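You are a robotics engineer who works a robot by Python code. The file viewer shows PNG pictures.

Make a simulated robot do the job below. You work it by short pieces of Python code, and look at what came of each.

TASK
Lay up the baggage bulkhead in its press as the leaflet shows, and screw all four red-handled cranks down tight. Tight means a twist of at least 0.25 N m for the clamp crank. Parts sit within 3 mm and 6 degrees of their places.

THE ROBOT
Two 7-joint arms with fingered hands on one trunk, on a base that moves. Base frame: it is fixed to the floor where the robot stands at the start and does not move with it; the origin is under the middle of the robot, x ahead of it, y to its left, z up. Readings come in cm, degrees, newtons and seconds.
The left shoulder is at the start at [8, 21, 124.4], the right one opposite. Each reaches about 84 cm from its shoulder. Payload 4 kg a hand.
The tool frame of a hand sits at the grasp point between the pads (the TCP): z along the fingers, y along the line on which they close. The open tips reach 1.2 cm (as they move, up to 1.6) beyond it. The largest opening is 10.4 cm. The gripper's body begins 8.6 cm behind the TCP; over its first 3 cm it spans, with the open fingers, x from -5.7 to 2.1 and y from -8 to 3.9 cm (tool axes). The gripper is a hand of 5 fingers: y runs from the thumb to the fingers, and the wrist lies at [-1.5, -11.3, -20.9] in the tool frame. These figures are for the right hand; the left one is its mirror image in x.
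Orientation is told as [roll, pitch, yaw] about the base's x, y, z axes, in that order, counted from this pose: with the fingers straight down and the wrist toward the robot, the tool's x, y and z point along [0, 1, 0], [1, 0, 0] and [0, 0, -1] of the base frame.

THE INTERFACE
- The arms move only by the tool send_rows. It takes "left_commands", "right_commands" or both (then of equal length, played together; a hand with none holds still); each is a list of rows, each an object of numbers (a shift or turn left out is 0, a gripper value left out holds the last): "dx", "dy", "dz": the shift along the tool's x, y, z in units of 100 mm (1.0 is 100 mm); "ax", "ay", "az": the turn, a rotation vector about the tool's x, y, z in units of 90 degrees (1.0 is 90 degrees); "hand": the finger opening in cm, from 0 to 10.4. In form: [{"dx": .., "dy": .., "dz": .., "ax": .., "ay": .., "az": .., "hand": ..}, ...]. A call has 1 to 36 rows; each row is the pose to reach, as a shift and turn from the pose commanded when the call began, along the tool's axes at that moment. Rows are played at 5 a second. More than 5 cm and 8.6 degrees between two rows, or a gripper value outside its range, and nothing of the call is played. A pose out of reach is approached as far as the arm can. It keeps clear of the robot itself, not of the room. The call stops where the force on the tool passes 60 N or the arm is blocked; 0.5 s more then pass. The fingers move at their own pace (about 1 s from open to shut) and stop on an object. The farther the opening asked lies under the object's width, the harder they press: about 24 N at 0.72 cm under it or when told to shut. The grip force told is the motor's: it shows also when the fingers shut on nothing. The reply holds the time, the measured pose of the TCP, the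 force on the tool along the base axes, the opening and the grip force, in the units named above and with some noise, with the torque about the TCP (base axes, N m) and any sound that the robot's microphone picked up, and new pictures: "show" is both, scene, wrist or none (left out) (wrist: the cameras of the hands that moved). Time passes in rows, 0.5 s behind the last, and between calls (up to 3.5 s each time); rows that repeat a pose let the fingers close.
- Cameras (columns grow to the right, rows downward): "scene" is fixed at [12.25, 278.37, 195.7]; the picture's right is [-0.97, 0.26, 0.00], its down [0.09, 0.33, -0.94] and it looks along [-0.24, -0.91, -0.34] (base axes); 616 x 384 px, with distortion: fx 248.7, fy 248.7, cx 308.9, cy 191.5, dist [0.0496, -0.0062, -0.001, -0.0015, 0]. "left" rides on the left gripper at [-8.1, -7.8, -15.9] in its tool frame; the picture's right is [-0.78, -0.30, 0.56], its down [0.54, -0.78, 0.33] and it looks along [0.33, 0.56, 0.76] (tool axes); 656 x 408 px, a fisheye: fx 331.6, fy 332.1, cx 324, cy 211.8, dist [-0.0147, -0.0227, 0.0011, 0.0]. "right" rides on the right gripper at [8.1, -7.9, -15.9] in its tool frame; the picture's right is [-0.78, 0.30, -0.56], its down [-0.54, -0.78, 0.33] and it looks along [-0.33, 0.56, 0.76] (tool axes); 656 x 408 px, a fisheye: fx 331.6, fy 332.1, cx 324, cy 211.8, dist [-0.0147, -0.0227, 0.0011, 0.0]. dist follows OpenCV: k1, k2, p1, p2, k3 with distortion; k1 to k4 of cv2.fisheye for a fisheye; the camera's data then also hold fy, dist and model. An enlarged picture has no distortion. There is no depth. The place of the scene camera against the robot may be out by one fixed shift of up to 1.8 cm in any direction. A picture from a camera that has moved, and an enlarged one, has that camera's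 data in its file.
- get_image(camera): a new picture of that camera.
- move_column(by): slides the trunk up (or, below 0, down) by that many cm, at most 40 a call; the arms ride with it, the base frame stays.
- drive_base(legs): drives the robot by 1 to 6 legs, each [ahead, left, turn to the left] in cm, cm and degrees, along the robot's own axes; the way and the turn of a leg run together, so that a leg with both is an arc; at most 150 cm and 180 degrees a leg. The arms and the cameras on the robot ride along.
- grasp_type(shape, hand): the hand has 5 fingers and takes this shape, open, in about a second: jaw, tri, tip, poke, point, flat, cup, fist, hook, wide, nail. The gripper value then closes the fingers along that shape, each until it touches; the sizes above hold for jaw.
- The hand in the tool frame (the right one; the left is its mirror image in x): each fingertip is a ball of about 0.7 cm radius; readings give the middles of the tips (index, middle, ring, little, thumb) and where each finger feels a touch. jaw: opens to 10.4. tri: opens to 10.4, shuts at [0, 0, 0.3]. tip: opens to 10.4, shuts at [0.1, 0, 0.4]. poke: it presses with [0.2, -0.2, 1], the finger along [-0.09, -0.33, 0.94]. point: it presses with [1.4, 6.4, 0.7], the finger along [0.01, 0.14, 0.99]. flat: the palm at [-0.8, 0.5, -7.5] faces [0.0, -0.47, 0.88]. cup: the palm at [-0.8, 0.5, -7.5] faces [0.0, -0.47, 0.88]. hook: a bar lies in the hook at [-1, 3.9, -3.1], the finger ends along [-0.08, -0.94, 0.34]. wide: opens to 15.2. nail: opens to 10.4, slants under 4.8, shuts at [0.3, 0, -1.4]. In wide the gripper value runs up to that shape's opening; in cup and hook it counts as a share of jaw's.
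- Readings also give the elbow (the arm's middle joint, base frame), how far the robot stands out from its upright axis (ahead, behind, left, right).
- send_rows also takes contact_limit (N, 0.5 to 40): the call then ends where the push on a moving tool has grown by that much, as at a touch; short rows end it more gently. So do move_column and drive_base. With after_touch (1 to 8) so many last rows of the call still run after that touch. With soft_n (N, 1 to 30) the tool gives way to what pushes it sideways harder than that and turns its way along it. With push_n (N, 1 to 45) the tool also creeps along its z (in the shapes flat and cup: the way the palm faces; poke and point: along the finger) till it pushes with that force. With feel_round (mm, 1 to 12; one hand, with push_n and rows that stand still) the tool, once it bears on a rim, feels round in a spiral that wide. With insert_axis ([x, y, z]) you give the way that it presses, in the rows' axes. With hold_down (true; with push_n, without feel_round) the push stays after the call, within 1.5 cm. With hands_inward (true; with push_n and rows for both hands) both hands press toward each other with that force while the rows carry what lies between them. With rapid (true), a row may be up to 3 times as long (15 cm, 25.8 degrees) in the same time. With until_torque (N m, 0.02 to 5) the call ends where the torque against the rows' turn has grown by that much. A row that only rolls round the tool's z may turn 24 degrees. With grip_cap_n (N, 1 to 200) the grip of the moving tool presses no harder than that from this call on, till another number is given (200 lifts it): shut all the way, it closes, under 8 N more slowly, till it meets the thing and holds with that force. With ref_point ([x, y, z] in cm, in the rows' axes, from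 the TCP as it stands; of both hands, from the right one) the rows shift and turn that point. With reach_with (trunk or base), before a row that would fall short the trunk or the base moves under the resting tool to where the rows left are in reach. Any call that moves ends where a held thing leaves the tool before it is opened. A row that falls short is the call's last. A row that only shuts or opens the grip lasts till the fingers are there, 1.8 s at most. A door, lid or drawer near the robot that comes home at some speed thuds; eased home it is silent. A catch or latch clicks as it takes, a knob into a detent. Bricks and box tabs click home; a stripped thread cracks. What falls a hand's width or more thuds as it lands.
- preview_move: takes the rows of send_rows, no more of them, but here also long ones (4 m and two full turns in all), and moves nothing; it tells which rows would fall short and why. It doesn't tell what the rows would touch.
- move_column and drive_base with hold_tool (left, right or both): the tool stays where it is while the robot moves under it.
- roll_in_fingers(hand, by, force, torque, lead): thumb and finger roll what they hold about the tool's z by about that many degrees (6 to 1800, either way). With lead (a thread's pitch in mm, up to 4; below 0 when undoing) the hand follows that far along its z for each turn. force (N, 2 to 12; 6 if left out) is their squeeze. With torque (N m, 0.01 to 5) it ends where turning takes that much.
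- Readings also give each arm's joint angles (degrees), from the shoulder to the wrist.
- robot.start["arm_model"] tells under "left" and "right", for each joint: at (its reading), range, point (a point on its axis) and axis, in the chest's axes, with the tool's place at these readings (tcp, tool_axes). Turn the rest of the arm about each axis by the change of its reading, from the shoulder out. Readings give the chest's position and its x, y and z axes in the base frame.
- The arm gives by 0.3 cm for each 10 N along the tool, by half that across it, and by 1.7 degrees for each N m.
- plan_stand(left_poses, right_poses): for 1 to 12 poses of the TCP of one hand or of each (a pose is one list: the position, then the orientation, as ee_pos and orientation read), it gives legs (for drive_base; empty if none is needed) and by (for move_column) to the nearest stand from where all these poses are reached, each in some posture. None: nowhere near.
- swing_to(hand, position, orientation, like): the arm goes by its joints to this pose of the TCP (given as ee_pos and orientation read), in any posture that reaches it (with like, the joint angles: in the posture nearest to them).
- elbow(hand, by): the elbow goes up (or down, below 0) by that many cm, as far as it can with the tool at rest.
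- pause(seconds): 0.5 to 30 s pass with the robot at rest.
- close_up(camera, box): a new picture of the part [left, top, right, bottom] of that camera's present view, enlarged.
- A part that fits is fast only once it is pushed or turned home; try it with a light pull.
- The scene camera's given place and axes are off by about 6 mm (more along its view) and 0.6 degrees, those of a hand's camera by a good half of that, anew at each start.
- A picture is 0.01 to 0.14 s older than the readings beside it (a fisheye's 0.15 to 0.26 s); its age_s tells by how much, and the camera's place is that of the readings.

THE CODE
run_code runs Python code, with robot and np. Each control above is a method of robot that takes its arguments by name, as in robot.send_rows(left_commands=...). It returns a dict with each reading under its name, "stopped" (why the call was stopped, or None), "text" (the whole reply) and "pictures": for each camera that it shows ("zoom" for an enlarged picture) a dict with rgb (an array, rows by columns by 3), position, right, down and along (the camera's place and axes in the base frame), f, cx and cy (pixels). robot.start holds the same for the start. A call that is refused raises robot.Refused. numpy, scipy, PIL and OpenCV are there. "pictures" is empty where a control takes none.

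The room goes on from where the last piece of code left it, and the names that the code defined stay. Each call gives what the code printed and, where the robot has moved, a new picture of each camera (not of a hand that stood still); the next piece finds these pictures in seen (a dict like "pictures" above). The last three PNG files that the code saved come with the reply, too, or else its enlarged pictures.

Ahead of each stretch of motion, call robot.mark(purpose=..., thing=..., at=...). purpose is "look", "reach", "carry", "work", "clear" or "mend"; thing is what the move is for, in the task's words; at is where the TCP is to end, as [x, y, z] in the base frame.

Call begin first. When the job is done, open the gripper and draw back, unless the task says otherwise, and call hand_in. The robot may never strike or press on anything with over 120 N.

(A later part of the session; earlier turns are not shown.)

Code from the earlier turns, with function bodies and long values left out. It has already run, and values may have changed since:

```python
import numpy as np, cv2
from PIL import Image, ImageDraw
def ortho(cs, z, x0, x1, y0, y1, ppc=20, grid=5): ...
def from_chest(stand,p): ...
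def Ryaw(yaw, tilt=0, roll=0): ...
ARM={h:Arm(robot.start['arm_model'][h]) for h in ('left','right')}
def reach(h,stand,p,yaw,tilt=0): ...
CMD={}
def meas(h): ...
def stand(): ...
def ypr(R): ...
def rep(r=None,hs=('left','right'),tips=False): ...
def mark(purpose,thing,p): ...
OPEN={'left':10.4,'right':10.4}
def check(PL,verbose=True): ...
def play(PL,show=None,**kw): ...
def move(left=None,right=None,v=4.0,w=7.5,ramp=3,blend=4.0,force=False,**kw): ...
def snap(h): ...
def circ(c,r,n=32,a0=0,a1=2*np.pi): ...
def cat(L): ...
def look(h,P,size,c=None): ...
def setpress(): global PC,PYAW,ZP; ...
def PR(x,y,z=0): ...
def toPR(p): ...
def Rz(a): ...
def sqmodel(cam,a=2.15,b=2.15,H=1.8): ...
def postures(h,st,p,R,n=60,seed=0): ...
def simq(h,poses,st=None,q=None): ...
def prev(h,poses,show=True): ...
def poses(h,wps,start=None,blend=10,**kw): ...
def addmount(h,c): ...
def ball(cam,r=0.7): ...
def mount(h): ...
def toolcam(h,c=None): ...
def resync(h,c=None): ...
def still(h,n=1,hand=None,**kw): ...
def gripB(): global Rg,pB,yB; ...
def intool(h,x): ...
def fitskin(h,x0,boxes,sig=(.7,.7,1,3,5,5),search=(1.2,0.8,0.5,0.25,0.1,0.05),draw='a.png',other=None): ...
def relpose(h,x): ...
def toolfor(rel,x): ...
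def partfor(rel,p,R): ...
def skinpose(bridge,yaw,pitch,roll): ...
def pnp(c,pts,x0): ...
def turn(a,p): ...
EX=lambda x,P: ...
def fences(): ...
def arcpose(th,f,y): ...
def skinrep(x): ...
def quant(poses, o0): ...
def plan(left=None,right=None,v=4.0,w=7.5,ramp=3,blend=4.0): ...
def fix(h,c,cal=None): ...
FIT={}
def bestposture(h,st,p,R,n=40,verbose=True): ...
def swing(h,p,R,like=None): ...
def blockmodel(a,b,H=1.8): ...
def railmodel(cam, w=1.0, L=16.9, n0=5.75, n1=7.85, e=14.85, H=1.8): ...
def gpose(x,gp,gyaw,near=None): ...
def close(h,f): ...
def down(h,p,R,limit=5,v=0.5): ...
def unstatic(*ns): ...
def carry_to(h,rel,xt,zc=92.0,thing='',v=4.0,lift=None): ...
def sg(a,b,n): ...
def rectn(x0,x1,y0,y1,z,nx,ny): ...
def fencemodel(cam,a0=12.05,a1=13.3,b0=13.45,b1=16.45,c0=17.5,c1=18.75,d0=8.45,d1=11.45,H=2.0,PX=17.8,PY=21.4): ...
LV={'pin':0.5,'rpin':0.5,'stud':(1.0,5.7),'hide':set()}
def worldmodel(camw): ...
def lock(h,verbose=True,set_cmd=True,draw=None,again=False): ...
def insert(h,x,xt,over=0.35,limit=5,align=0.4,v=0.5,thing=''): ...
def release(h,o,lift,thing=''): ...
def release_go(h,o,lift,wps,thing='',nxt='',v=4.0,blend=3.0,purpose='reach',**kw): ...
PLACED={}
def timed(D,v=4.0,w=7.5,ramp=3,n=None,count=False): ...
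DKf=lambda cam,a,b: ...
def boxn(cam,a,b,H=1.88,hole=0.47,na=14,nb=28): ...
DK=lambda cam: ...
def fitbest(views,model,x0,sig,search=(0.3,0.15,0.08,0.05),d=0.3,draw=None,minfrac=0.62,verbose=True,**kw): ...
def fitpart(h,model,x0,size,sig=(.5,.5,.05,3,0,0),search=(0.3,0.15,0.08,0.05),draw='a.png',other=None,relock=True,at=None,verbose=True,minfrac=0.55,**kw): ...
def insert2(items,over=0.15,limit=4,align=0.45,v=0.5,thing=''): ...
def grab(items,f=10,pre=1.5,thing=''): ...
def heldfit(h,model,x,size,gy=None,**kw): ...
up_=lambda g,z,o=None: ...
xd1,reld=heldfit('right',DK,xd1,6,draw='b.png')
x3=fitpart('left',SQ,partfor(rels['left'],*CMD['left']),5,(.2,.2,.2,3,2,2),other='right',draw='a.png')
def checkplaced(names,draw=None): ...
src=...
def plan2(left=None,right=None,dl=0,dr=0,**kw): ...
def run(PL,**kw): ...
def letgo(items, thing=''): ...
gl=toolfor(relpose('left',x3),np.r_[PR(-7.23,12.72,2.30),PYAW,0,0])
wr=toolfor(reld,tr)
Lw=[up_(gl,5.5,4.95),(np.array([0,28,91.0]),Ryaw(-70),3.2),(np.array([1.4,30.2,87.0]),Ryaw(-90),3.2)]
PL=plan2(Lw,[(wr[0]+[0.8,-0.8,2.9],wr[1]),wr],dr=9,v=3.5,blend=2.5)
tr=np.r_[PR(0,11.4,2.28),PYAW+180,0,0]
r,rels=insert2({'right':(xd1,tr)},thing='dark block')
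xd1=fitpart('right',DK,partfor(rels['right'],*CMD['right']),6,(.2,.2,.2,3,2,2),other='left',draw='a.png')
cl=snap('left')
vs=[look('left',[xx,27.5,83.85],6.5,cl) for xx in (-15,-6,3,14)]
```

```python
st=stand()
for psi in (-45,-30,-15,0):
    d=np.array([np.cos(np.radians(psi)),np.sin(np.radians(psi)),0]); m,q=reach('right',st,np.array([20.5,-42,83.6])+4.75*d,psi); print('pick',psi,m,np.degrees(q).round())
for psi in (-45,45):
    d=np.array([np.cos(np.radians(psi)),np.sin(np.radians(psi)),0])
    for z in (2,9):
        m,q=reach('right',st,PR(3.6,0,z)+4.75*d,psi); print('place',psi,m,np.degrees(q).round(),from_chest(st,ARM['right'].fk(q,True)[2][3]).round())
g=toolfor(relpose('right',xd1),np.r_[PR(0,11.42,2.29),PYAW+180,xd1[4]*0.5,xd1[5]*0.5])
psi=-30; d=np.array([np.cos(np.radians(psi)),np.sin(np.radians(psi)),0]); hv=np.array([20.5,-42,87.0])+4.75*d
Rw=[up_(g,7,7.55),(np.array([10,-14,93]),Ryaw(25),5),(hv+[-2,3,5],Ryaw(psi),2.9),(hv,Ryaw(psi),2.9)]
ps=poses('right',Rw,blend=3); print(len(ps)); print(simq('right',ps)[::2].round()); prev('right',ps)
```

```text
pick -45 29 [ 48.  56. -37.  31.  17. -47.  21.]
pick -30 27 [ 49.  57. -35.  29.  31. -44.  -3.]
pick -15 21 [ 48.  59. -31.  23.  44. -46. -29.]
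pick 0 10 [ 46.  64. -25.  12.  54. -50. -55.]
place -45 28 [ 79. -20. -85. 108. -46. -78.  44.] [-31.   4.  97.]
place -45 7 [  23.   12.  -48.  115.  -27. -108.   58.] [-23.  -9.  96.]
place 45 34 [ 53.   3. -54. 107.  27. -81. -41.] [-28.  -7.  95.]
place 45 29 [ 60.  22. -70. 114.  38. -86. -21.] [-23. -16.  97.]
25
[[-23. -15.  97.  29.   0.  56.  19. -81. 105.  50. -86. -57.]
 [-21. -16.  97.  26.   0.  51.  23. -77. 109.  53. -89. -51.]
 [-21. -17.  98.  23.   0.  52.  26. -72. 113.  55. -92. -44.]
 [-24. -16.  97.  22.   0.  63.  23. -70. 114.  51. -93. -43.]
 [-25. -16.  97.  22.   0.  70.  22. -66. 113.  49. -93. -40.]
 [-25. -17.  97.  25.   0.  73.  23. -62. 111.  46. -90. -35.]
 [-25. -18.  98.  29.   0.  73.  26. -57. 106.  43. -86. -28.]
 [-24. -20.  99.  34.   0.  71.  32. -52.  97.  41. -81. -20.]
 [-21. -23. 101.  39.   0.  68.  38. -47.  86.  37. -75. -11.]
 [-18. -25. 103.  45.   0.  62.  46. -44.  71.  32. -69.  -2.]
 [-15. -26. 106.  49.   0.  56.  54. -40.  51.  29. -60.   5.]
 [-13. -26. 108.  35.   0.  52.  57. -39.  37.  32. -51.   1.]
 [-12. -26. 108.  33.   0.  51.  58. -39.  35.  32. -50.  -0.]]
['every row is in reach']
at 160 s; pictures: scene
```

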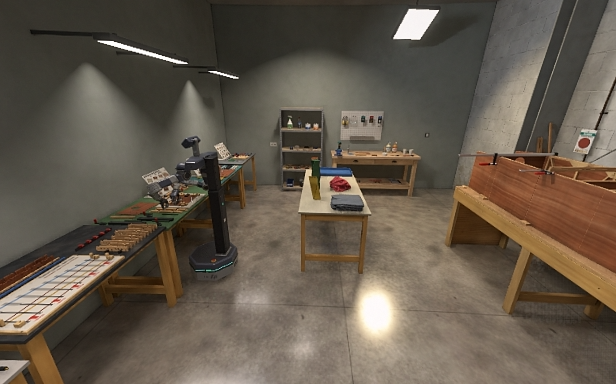

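```python
letgo({'right':(g,7.0)},'dark block'); PLACED['D1']=np.r_[PR(0,11.4,2.29),PYAW,0,0]
mark('reach','ring',hv)
r=move(right=Rw,blend=3)
def ringmodel(cam,ro=5.5,ri=4.0,H=1.88):
    a=np.arctan2(cam[1],cam[0]); L=[circ([0,0,0],ro,90),circ([0,0,0],ri,70),circ([0,0,-H],ro,24,a-0.8,a+0.85),circ([0,0,-H],ri,24,a+np.pi-1,a+np.pi+1.05)]
    return cat(L)
c=lock('right'); v=[look('right',[20.5,-42,83.85],8,c)]
xr=fitbest(v,ringmodel,[20.5,-42,83.85,0,0,0,5.5,4.0],[.6,.6,0,0,0,0,.3,.2],search=(0.6,0.3,0.15,0.06),draw='a.png')
checkplaced(['S1','S2','S3','S4','D1','D2'])
```

```text
> right joints allow a turn about the tool's z of: [60.0, -30.0]
t 168.1 stand [-34.84  15.06   0.1  125.23]
right p [ 24.61 -44.54  86.74] ypr [-29.8  -0.    0.1] | meas-cmd [-0.   -0.17 -0.26] [ 0.1 -0.   0.2]
    F [ 0.2 -0.2  0.9] T [-0.    0.04 -0.01] open 2.73 grip 0.0 tri elbow [-13. -26. 108.] q [ 51.  58. -38.  36.  32. -50.  -0.]
lock right [(20, 20)] err [-0.    0.   -0.   -0.14  0.19  0.17]
   actual-cmd [-0.02 -0.04 -0.35] [0.23 0.   0.1 ]
fit [19.85, -41.93, 83.85, 0.0, 0.0, 0.0, 5.52, 3.94] inliers [(177, 208)]
S1 not in view
S2 [  7.33 -12.72   2.17] yaw 0.01 frac 0.69 1
S3 [-7.05 12.8   2.21] yaw -0.14 frac 0.94 1
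S4 [ 7.45 12.69  2.19] yaw -0.64 frac 0.55 1
D1 [ 0.08 11.46  2.26] yaw -0.54 frac 0.79 1
D2 not in view
at 168 s; pictures: scene, right, a.png
```

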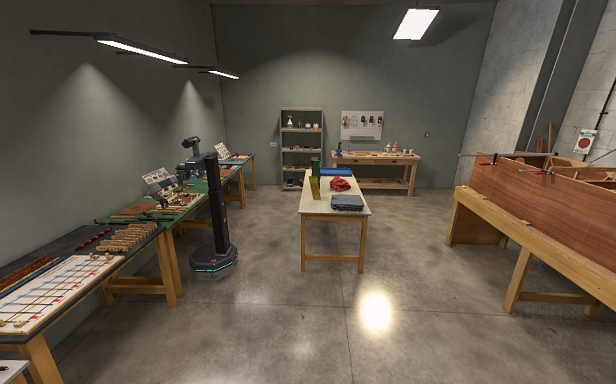

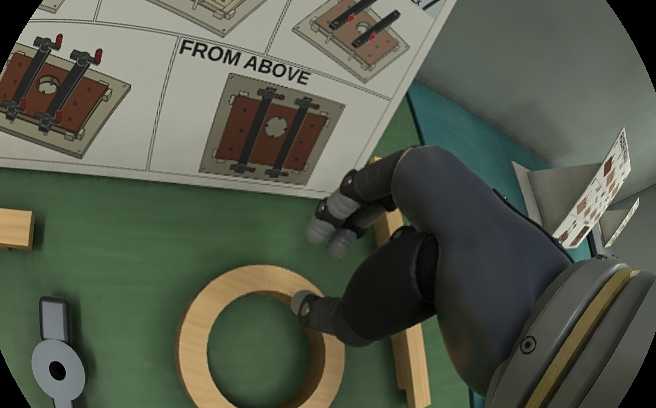

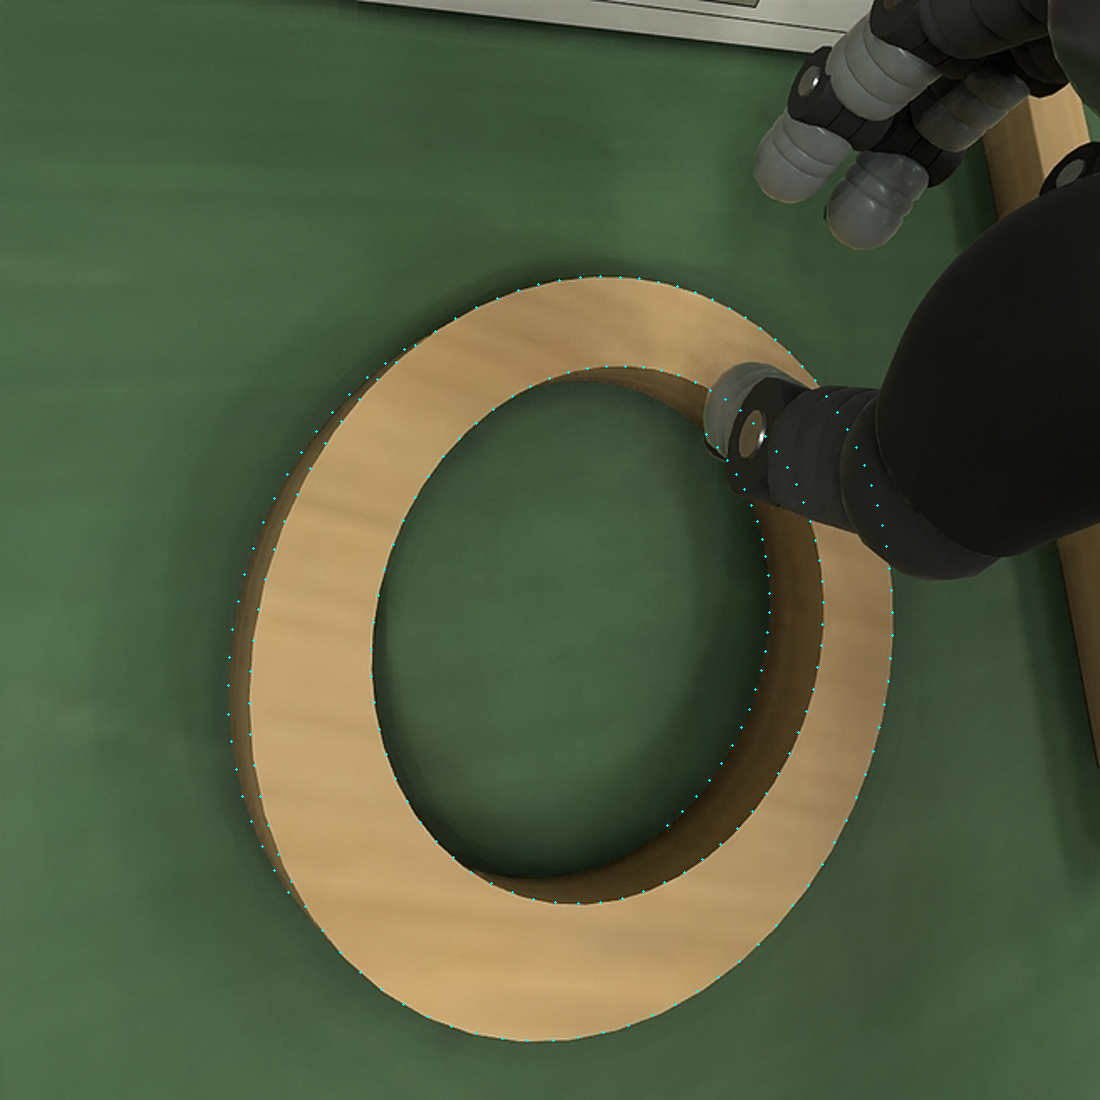

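```python
def railm(cam,w=1.0,L=17.0,n0=5.75,n1=7.85,e=14.9,H=1.88,hn=0.94):
    Ls=[]
    for x in (-w,w):
        for y0,y1,n in ((-n0,n0,40),(n1,e,24),(-e,-n1,24)): Ls.append(sg([x,y0,0],[x,y1,0],n))
        for s in (1,-1): Ls.append(sg([x,s*e,-hn],[x,s*L,-hn],6))
    for s in (1,-1):
        for y,z in ((n0,0),(n1,0),(e,0),(L,-hn)): Ls.append(sg([-w,s*y,z],[w,s*y,z],10))
    if abs(cam[0])>2.5:
        sx=np.sign(cam[0]); Ls.append(sg([sx*w,-L,-H],[sx*w,L,-H],60))
        for s in (1,-1):
            Ls.append(sg([sx*w,s*n0,-hn],[sx*w,s*n1,-hn],6)); Ls.append(sg([sx*w,s*L,-hn],[sx*w,s*L,-H],5))
            for y in (n0,n1,e): Ls.append(sg([sx*w,s*y,0],[sx*w,s*y,-hn],4))
    return cat(Ls)
cl=lock('left')
vs=[look('left',[xx,30.3,83.85],4,cl) for xx in (-13,-5.5,0,15.5)]
xR2=fitbest(vs,railm,[1.45,30.35,83.85,89.8,0,0,1,17,5.75,7.85,14.9,1.88,0.94],[.3,.3,0,1,0,0,.05,.2,.1,.1,.1,.1,.1],draw='a.png',minfrac=0.4)
vs=[look('left',[xx,25,83.85],4,cl) for xx in (-16,-8.3,-2,5)]
xR1=fitbest(vs,railm,[-1.45,25,83.85,89.6,0,0,*xR2[6:]],[.3,.3,0,1,0,0,0,0,0,0,0,0,0],draw='b.png',minfrac=0.4)
```

```text
lock left [(188, 272), (63, 70), (30, 54), (20, 20), (9, 15)] err [-0.1  -0.15  0.1   0.09 -0.15 -0.12]
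   actual-cmd [ 0.   -0.06  0.11] [ 0.27  0.01 -0.04]
fit [1.52, 30.37, 83.85, 89.76, 0.0, 0.0, 1.01, 17.07, 5.76, 7.97, 14.94, 1.86, 0.96] inliers [(80, 87), (99, 106), (77, 104), (78, 109)]
fit [-1.39, 24.98, 83.85, 89.51, 0.0, 0.0, 1.01, 17.07, 5.76, 7.97, 14.94, 1.86, 0.96] inliers [(85, 90), (102, 108), (89, 99), (33, 117)]
at 168 s; pictures: a.png, b.png
```

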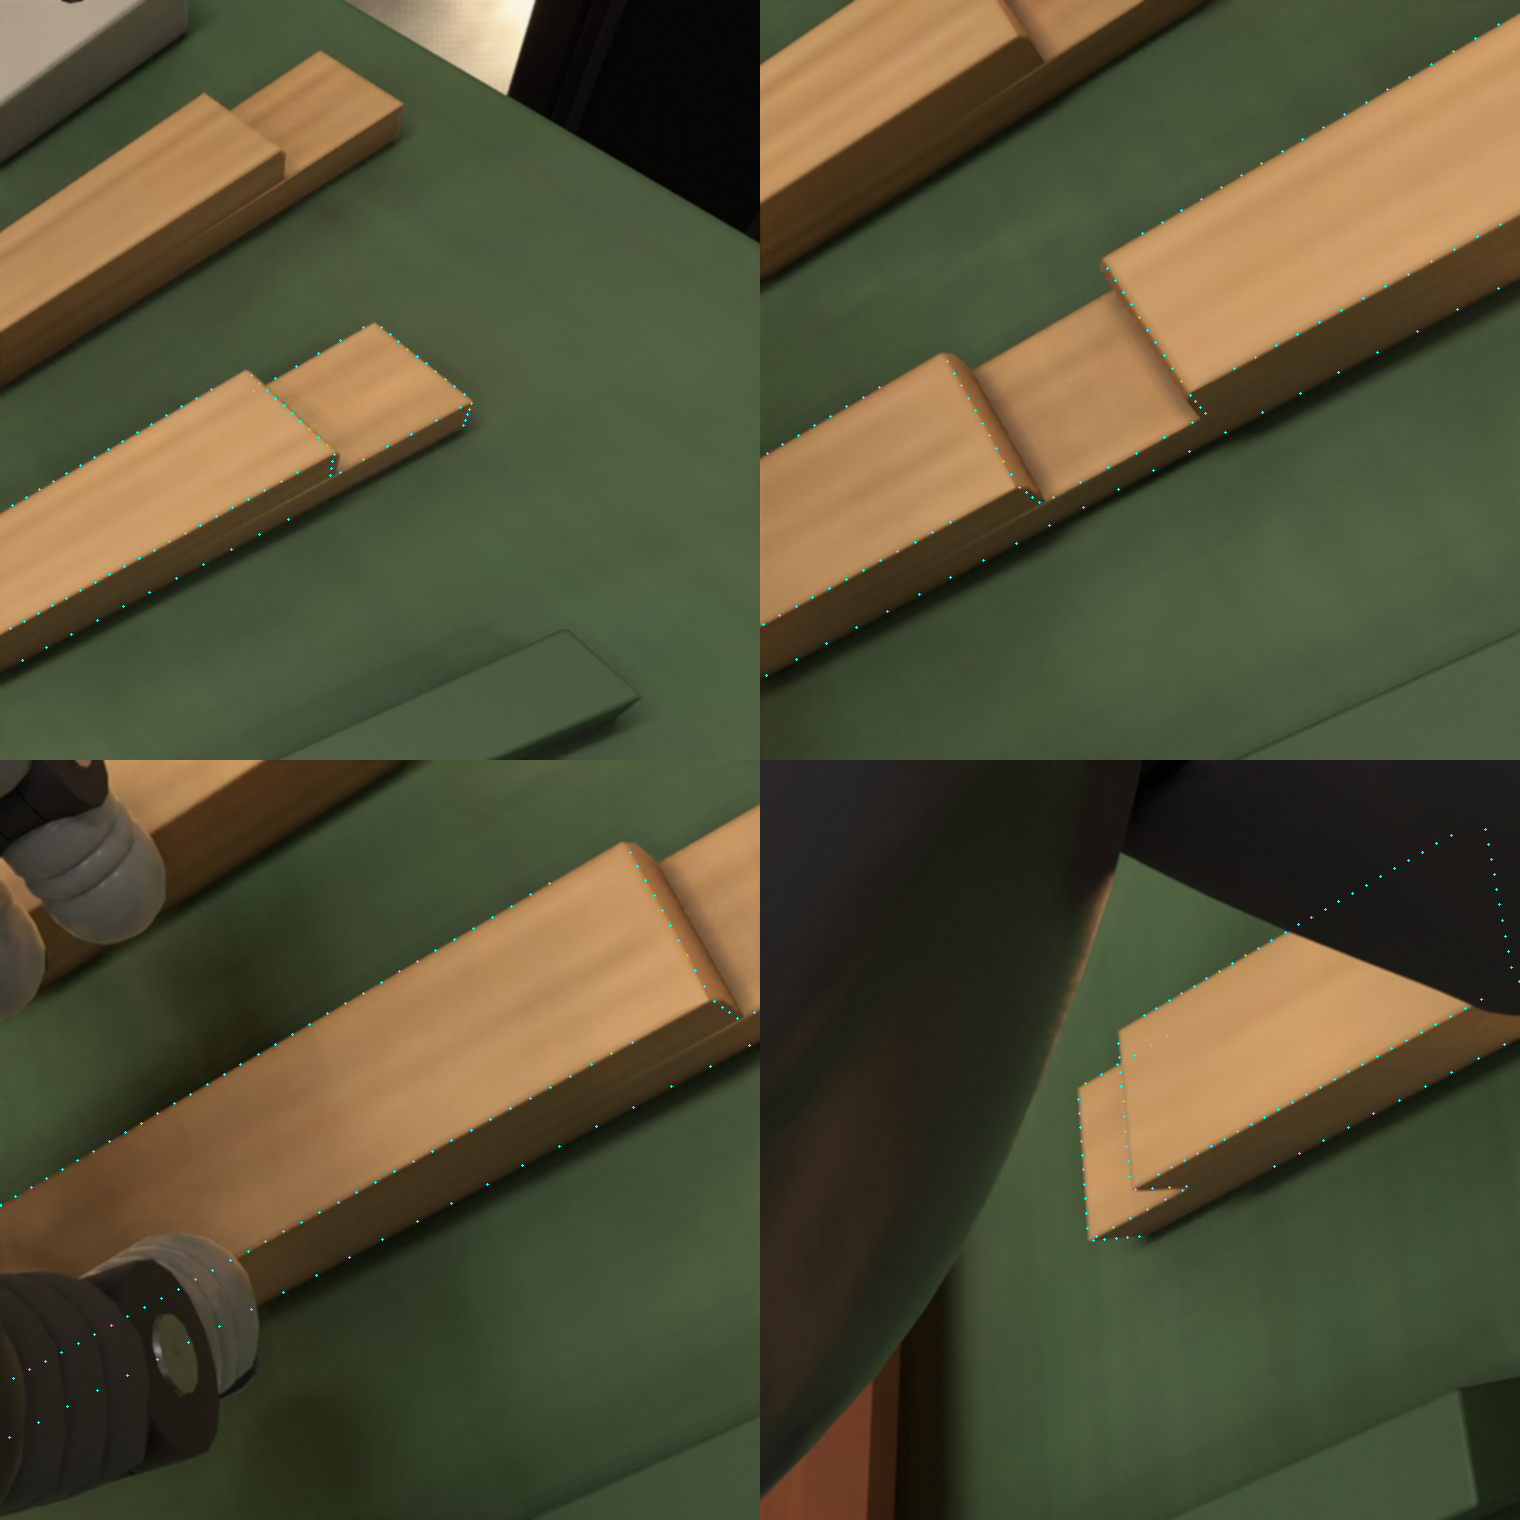

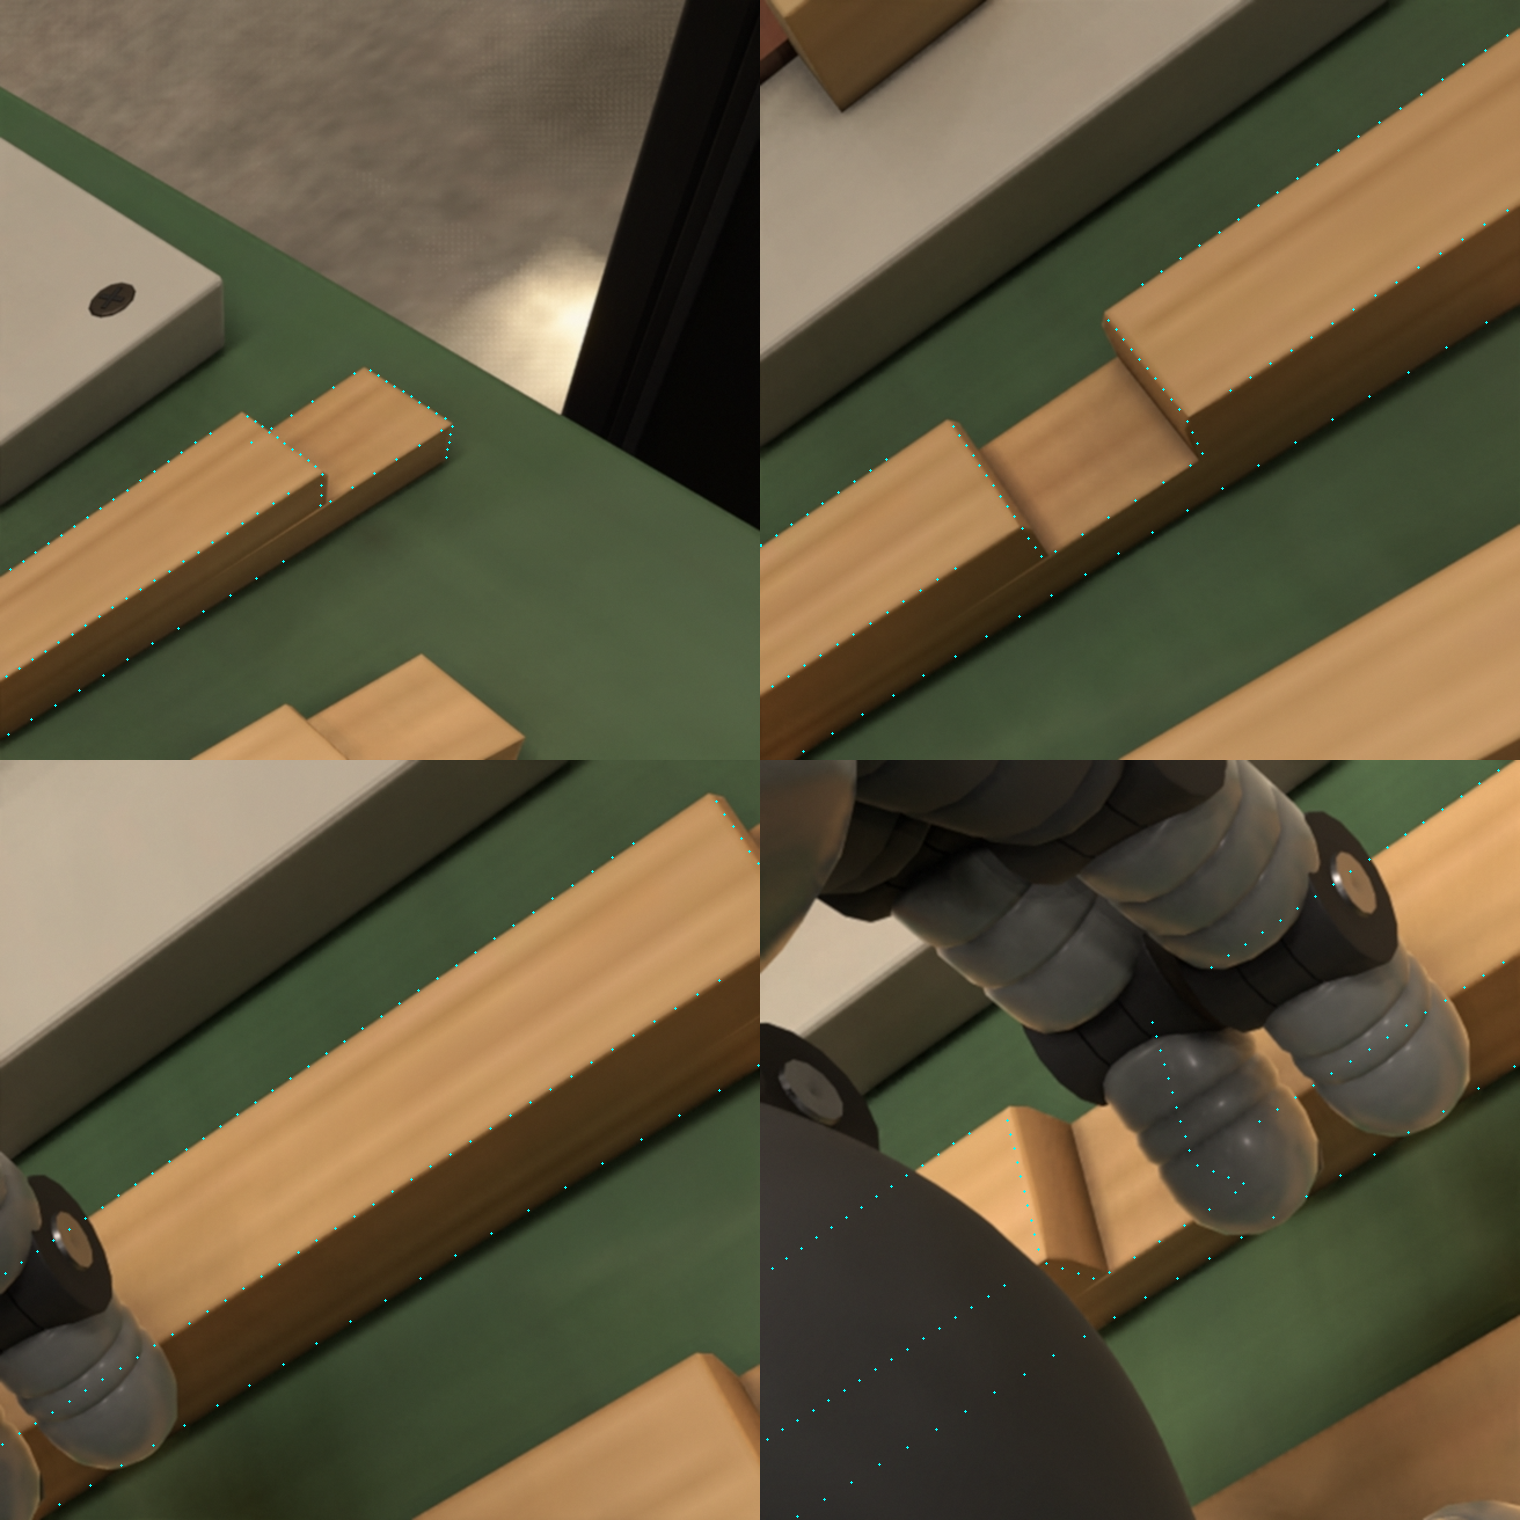

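```python
RAIL=lambda cam:railm(cam,1.0,17.0,5.72,7.93,14.88,1.86,0.95)
RING=lambda cam:ringmodel(cam,5.55,3.97,1.85)
xr=xr[:6].copy(); xr[3]=-30; xR2=xR2[:6].copy(); xR2[3]-=180; xR1=xR1[:6].copy(); xR1[3]-=180
gr=gpose(xr,(4.73+0.12,0,-0.3),0); gl=gpose(xR2,(0.15,0,-0.22),0)
print(gr[0].round(2),gl[0].round(2),ypr(gl[1]))
r=grab({'right':gr,'left':gl},f=12,thing='ring and rail')
xr,relr=heldfit('right',RING,xr,8,sig=(.3,.3,.1,0,2,2),draw='a.png')
RAT=[(0,-14.5,0),(0,-6.8,0),(0,-1.5,0),(0,14.5,0)]
xR2,relR=heldfit('left',RAIL,xR2,4,sig=(.3,.3,.1,2,2,.5),draw='b.png',at=RAT,minfrac=0.45)
```

```text
[ 24.05 -44.36  83.55] [ 1.52 30.22 83.63] [-90.24  -0.     0.  ]
  > left joints allow a turn about the tool's z of: [160.0, -20.0]
  > right joints allow a turn about the tool's z of: [60.0, -30.0]
t 170.4 stand [-34.84  15.06   0.1  125.23]
left p [ 1.61 30.51 83.52] ypr [-90.    0.1  -0.2] | meas-cmd [ 0.09  0.29 -0.11] [-0.1  0.2  0.2]
    F [-0.1  1.  -0.6] T [ 0.01 -0.03 -0.01] open 2.97 grip 0.0 tri elbow [-15.  62. 118.] q [  62.   74. -122.   96.  109.  -41.  -71.]
right p [ 24.03 -44.38  83.71] ypr [-29.9   0.1  -0.1] | meas-cmd [-0.02 -0.02  0.16] [-0.1 -0.   0.1]
    F [-0.2  0.   0.3] T [ 0.01 -0.01  0.  ] open 2.73 grip 0.1 tri elbow [-13. -25. 107.] q [ 50.  55. -38.  33.  31. -46.  -1.]
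  > left_mean force: [-0.03, -0.21, 0.18]
  > left_touch: [[-0.9, 0.8, 0.34], [0.89, 0.93, 0.43], -, -, [0.02, -1.12, 0.34]]
  > right_mean force: [-0.01, -0.09, -0.08]
  > right_touch: [[0.75, 0.67, 0.44], [-0.87, 0.63, 0.39], -, -, [-0.03, -0.76, 0.31]]
  > left joints allow a turn about the tool's z of: [160.0, -20.0]
  > right joints allow a turn about the tool's z of: [60.0, -30.0]
t 171.9 stand [-34.84  15.06   0.1  125.23]
right p [ 24.03 -44.38  83.72] ypr [-29.9   0.2  -0.1] | meas-cmd [-0.02 -0.02  0.17] [-0.2 -0.1  0.1]
    F [-0.1 -0.7  0.1] T [ 0.01 -0.01 -0.02] open 0.91 grip 12.2 tri elbow [-13. -25. 107.] q [ 50.  55. -38.  33.  31. -46.  -1.]
    tips [[0.9, 1.14, 0.42], [-0.91, 1.09, 0.33], [-2.52, -0.73, -6.01], [-3.65, -0.75, -6.59], [-0.01, -1.38, 0.22]]
left p [ 1.6  30.51 83.5 ] ypr [-89.9   0.2  -0.3] | meas-cmd [ 0.08  0.29 -0.13] [-0.2  0.3  0.3]
    F [-0.2 -0.4  0.7] T [-0.02 -0.01  0.02] open 1.48 grip 11.5 tri elbow [-15.  62. 118.] q [  62.   74. -122.   96.  109.  -41.  -71.]
    tips [[-0.97, 1.35, 0.43], [0.9, 1.41, 0.37], [2.54, -0.67, -6.0], [3.57, -0.65, -6.59], [-0.01, -1.65, 0.3]]
fit [19.74, -41.89, 83.76, -30.0, 0.03, -0.04] inliers [(166, 208)]
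   rel [ 4.86  0.06 -0.24] [ 0.07  0.17 -0.08]
fit [1.48, 30.55, 84.03, -92.72, 1.31, 0.34] inliers [(85, 90), (97, 103), (74, 105), (22, 108)]
   rel [ 0.21  0.12 -0.38] [ 2.77  1.3  -0.53]
at 172 s; pictures: scene, right, left, a.png, b.png
```

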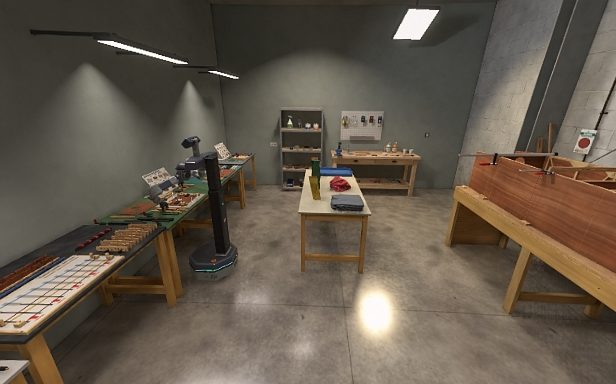

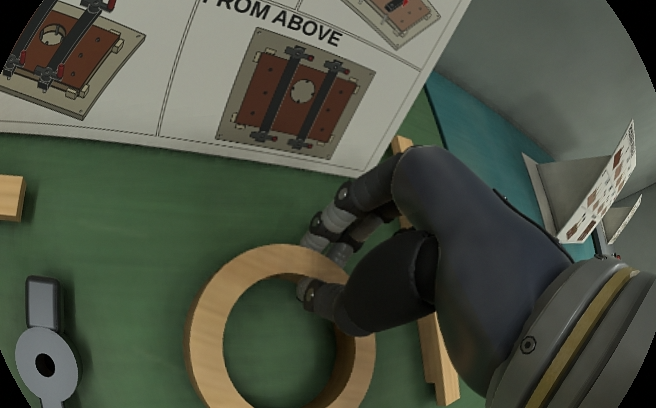

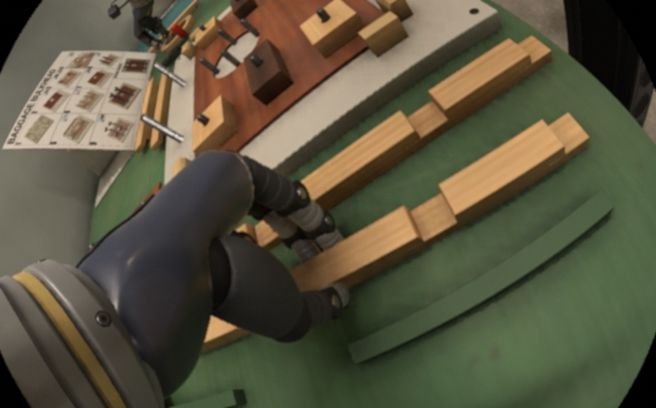

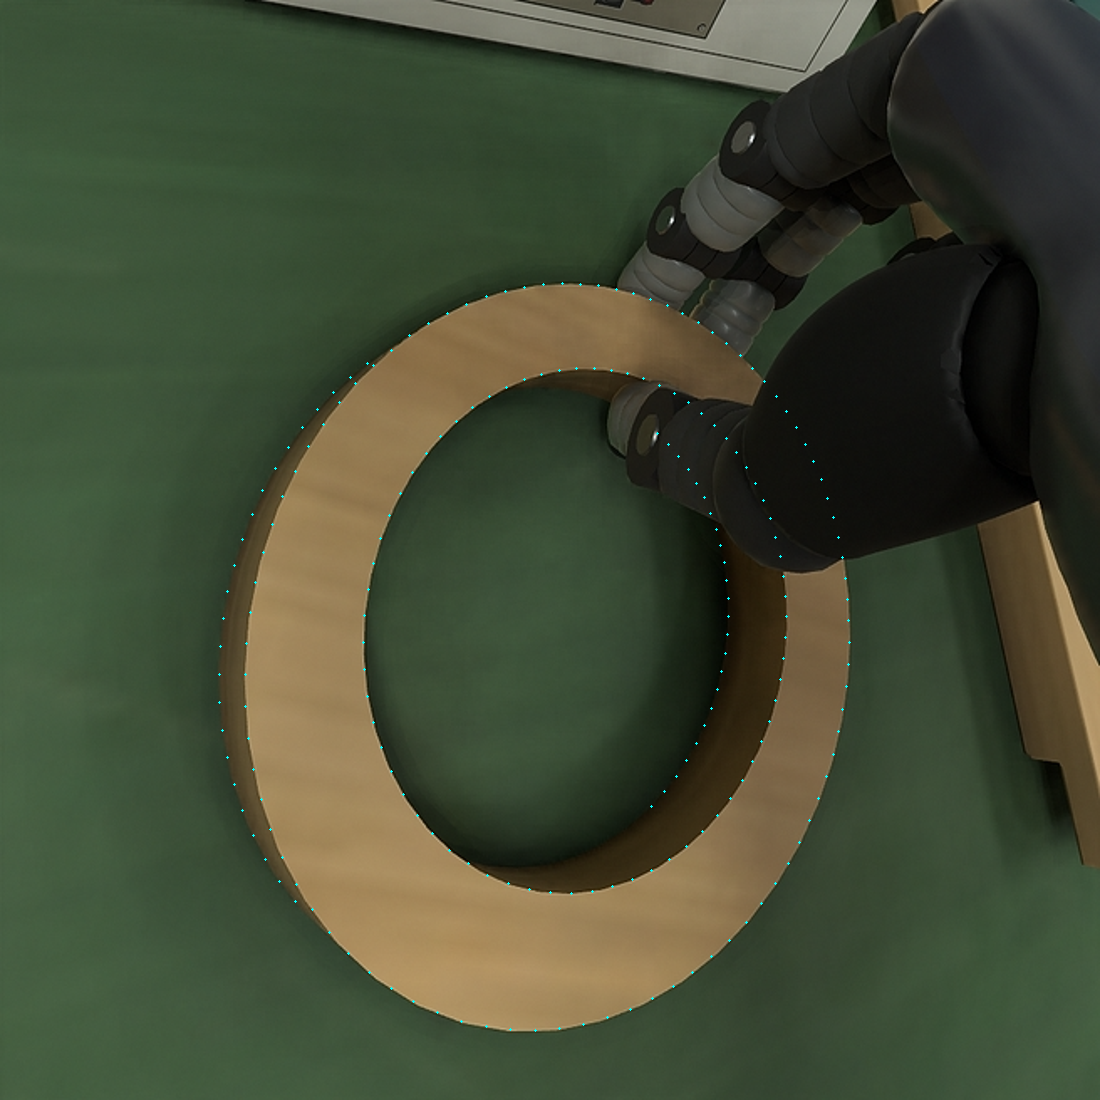

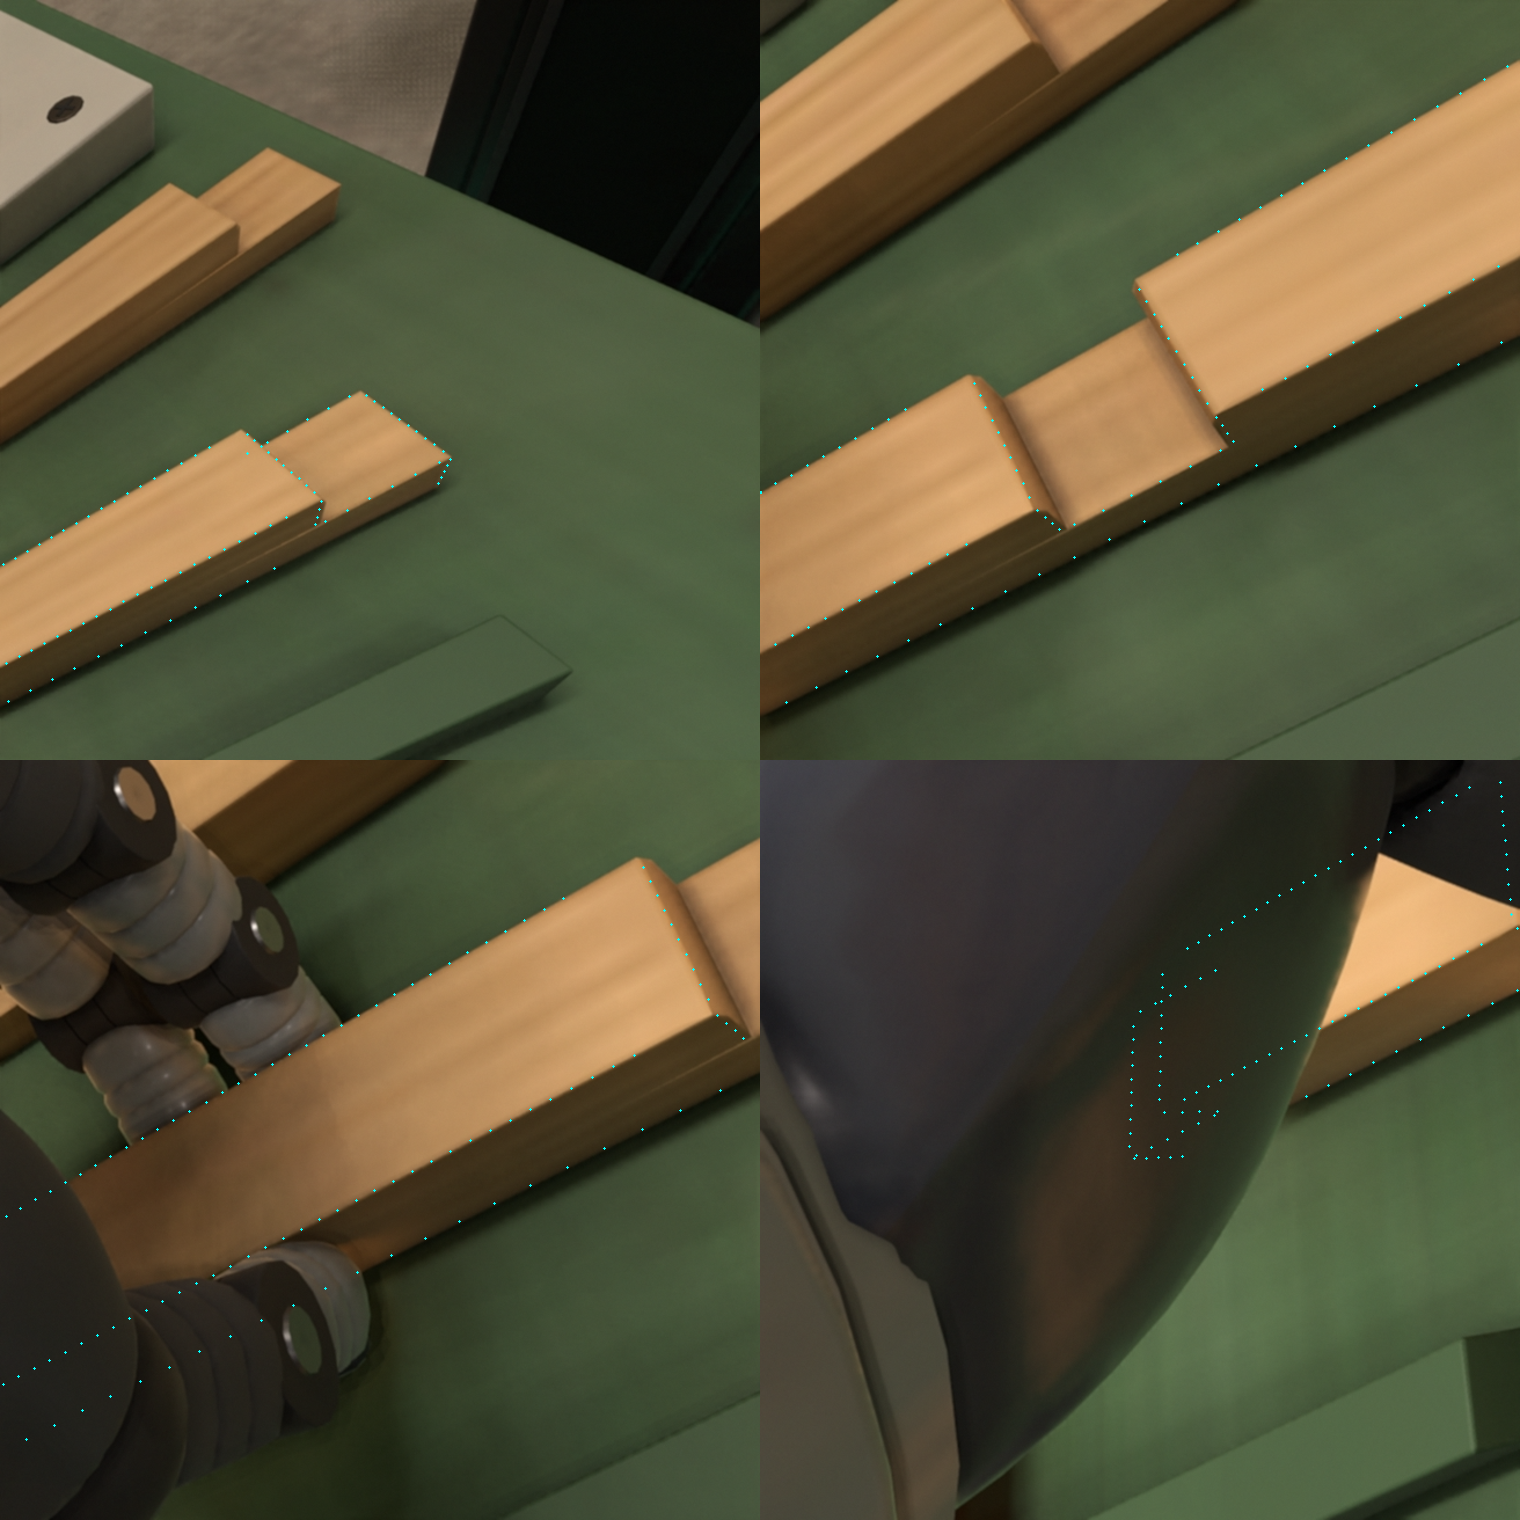

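```python
xt=np.r_[PR(3.6,0,5.75),45,0,0]; w=toolfor(relr,xt); p0,Rc=CMD['right']
mark('carry','ring',w[0])
r=move(right=[(p0+[-0.5,0.5,9.3],Rc),(w[0]+[0.5,-1.5,3.6],w[1]),w],blend=3.5)
xr=fitpart('right',RING,partfor(relr,*CMD['right']),8,(.3,.3,.2,0,3,3),other='left',draw='a.png'); print(toPR(xr[:3]).round(2))
```

```text
> left_touch: [[-0.87, 0.87, 0.39], [0.79, 0.91, 0.42], -, -, [0.03, -1.05, 0.34]]
  > right_touch: [[0.67, 0.66, 0.41], [-0.91, 0.62, 0.38], -, -, [0.02, -0.83, 0.33]]
  > right joints allow a turn about the tool's z of: [90.0, -190.0]
t 176.7 stand [-34.84  15.06   0.1  125.29]
right p [ 7.17  2.94 89.6 ] ypr [45.   0.3 -0.1] | meas-cmd [ 0.29 -0.16  0.33] [ 0.1 -0.1 -0.1]
    F [ 0.3  0.7 -0.8] T [-0.   -0.03 -0.01] open 0.92 grip 11.8 tri elbow [-25. -13.  96.] q [ 62.  15. -70. 111.  33. -82. -28.]
fit [3.71, -0.55, 89.61, 45.0, -1.29, 0.08] inliers [(71, 208), (124, 208)]
[ 3.83 -0.16  5.86]
at 177 s; pictures: scene, right, a.png
```

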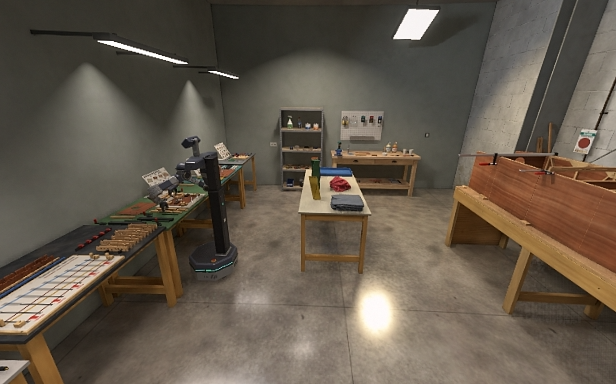

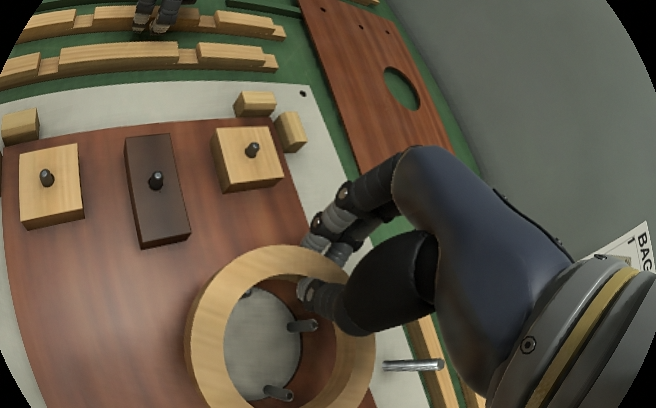

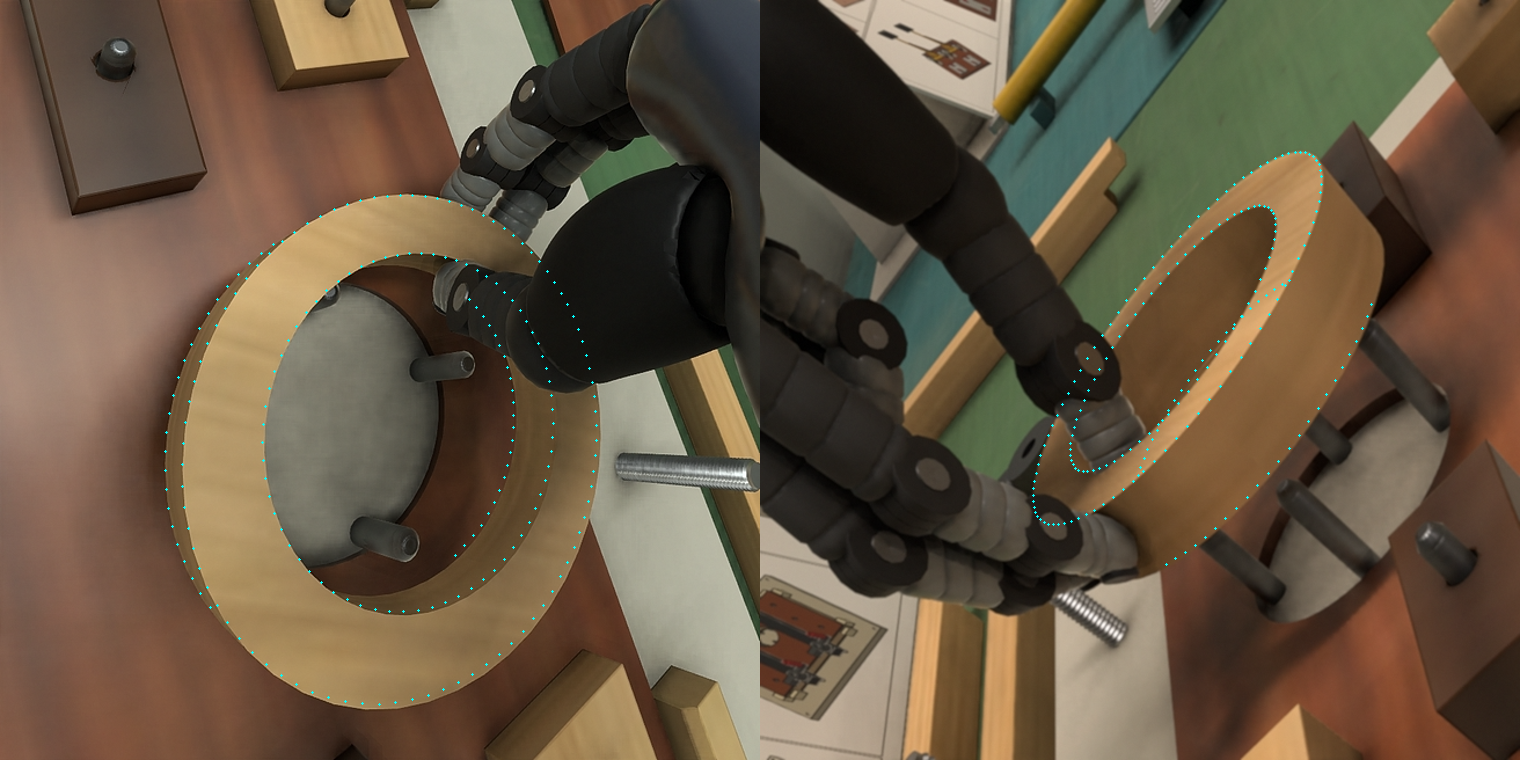

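```python
xx=fitbest(FIT['views'],ringmodel,[*xr,5.58,4.0,1.85],[.3,.3,.2,0,3,3,.1,.1,.1],search=(0.15,0.08,0.05),draw='a.png',minfrac=0.4); print(toPR(xx[:3]).round(2))
xr=xx[:6].copy(); RD=xx[6:].copy(); RING=lambda cam:ringmodel(cam,*RD)
if FIT['frac']>0.6:
    r,rels=insert2({'right':(xr,np.r_[PR(3.6,0,2.28),45,0,0])},thing='ring')
    LV['rpin']=2.4
    xr=fitpart('right',RING,partfor(rels['right'],*CMD['right']),8,(.2,.2,.2,0,2,2),other='left',draw='b.png'); print(toPR(xr[:3]).round(2))
```

```text
fit [3.77, -0.61, 89.6, 45.0, -1.44, 0.13, 5.62, 4.01, 1.9] inliers [(177, 208), (138, 208)]
[ 3.89 -0.22  5.85]
  > left_touch: [[-0.89, 0.86, 0.44], [0.82, 0.92, 0.46], -, -, [-0.05, -1.07, 0.23]]
  > right_touch: [[0.74, 0.73, 0.42], [-0.89, 0.58, 0.35], -, -, [-0.08, -0.78, 0.3]]
  > right joints allow a turn about the tool's z of: [140.0, -190.0]
t 178.7 stand [-34.84  15.06   0.1  125.3 ]
right p [ 6.85  3.24 85.8 ] ypr [44.8 -1.1 -0.5] | meas-cmd [ 0.1   0.05 -0.01] [-0.2 -0.2 -0.1]
    F [-0.2 -0.9  1.5] T [ 0.01  0.   -0.01] open 0.93 grip 12.3 tri elbow [-28. -10.  95.] q [ 66.   8. -72. 107.  28. -79. -34.]
fit [3.46, -0.38, 86.08, 45.0, 0.16, -0.12] inliers [(168, 208), (130, 208)]
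[3.58 0.01 2.33]
at 179 s; pictures: scene, right, a.png, b.png
```

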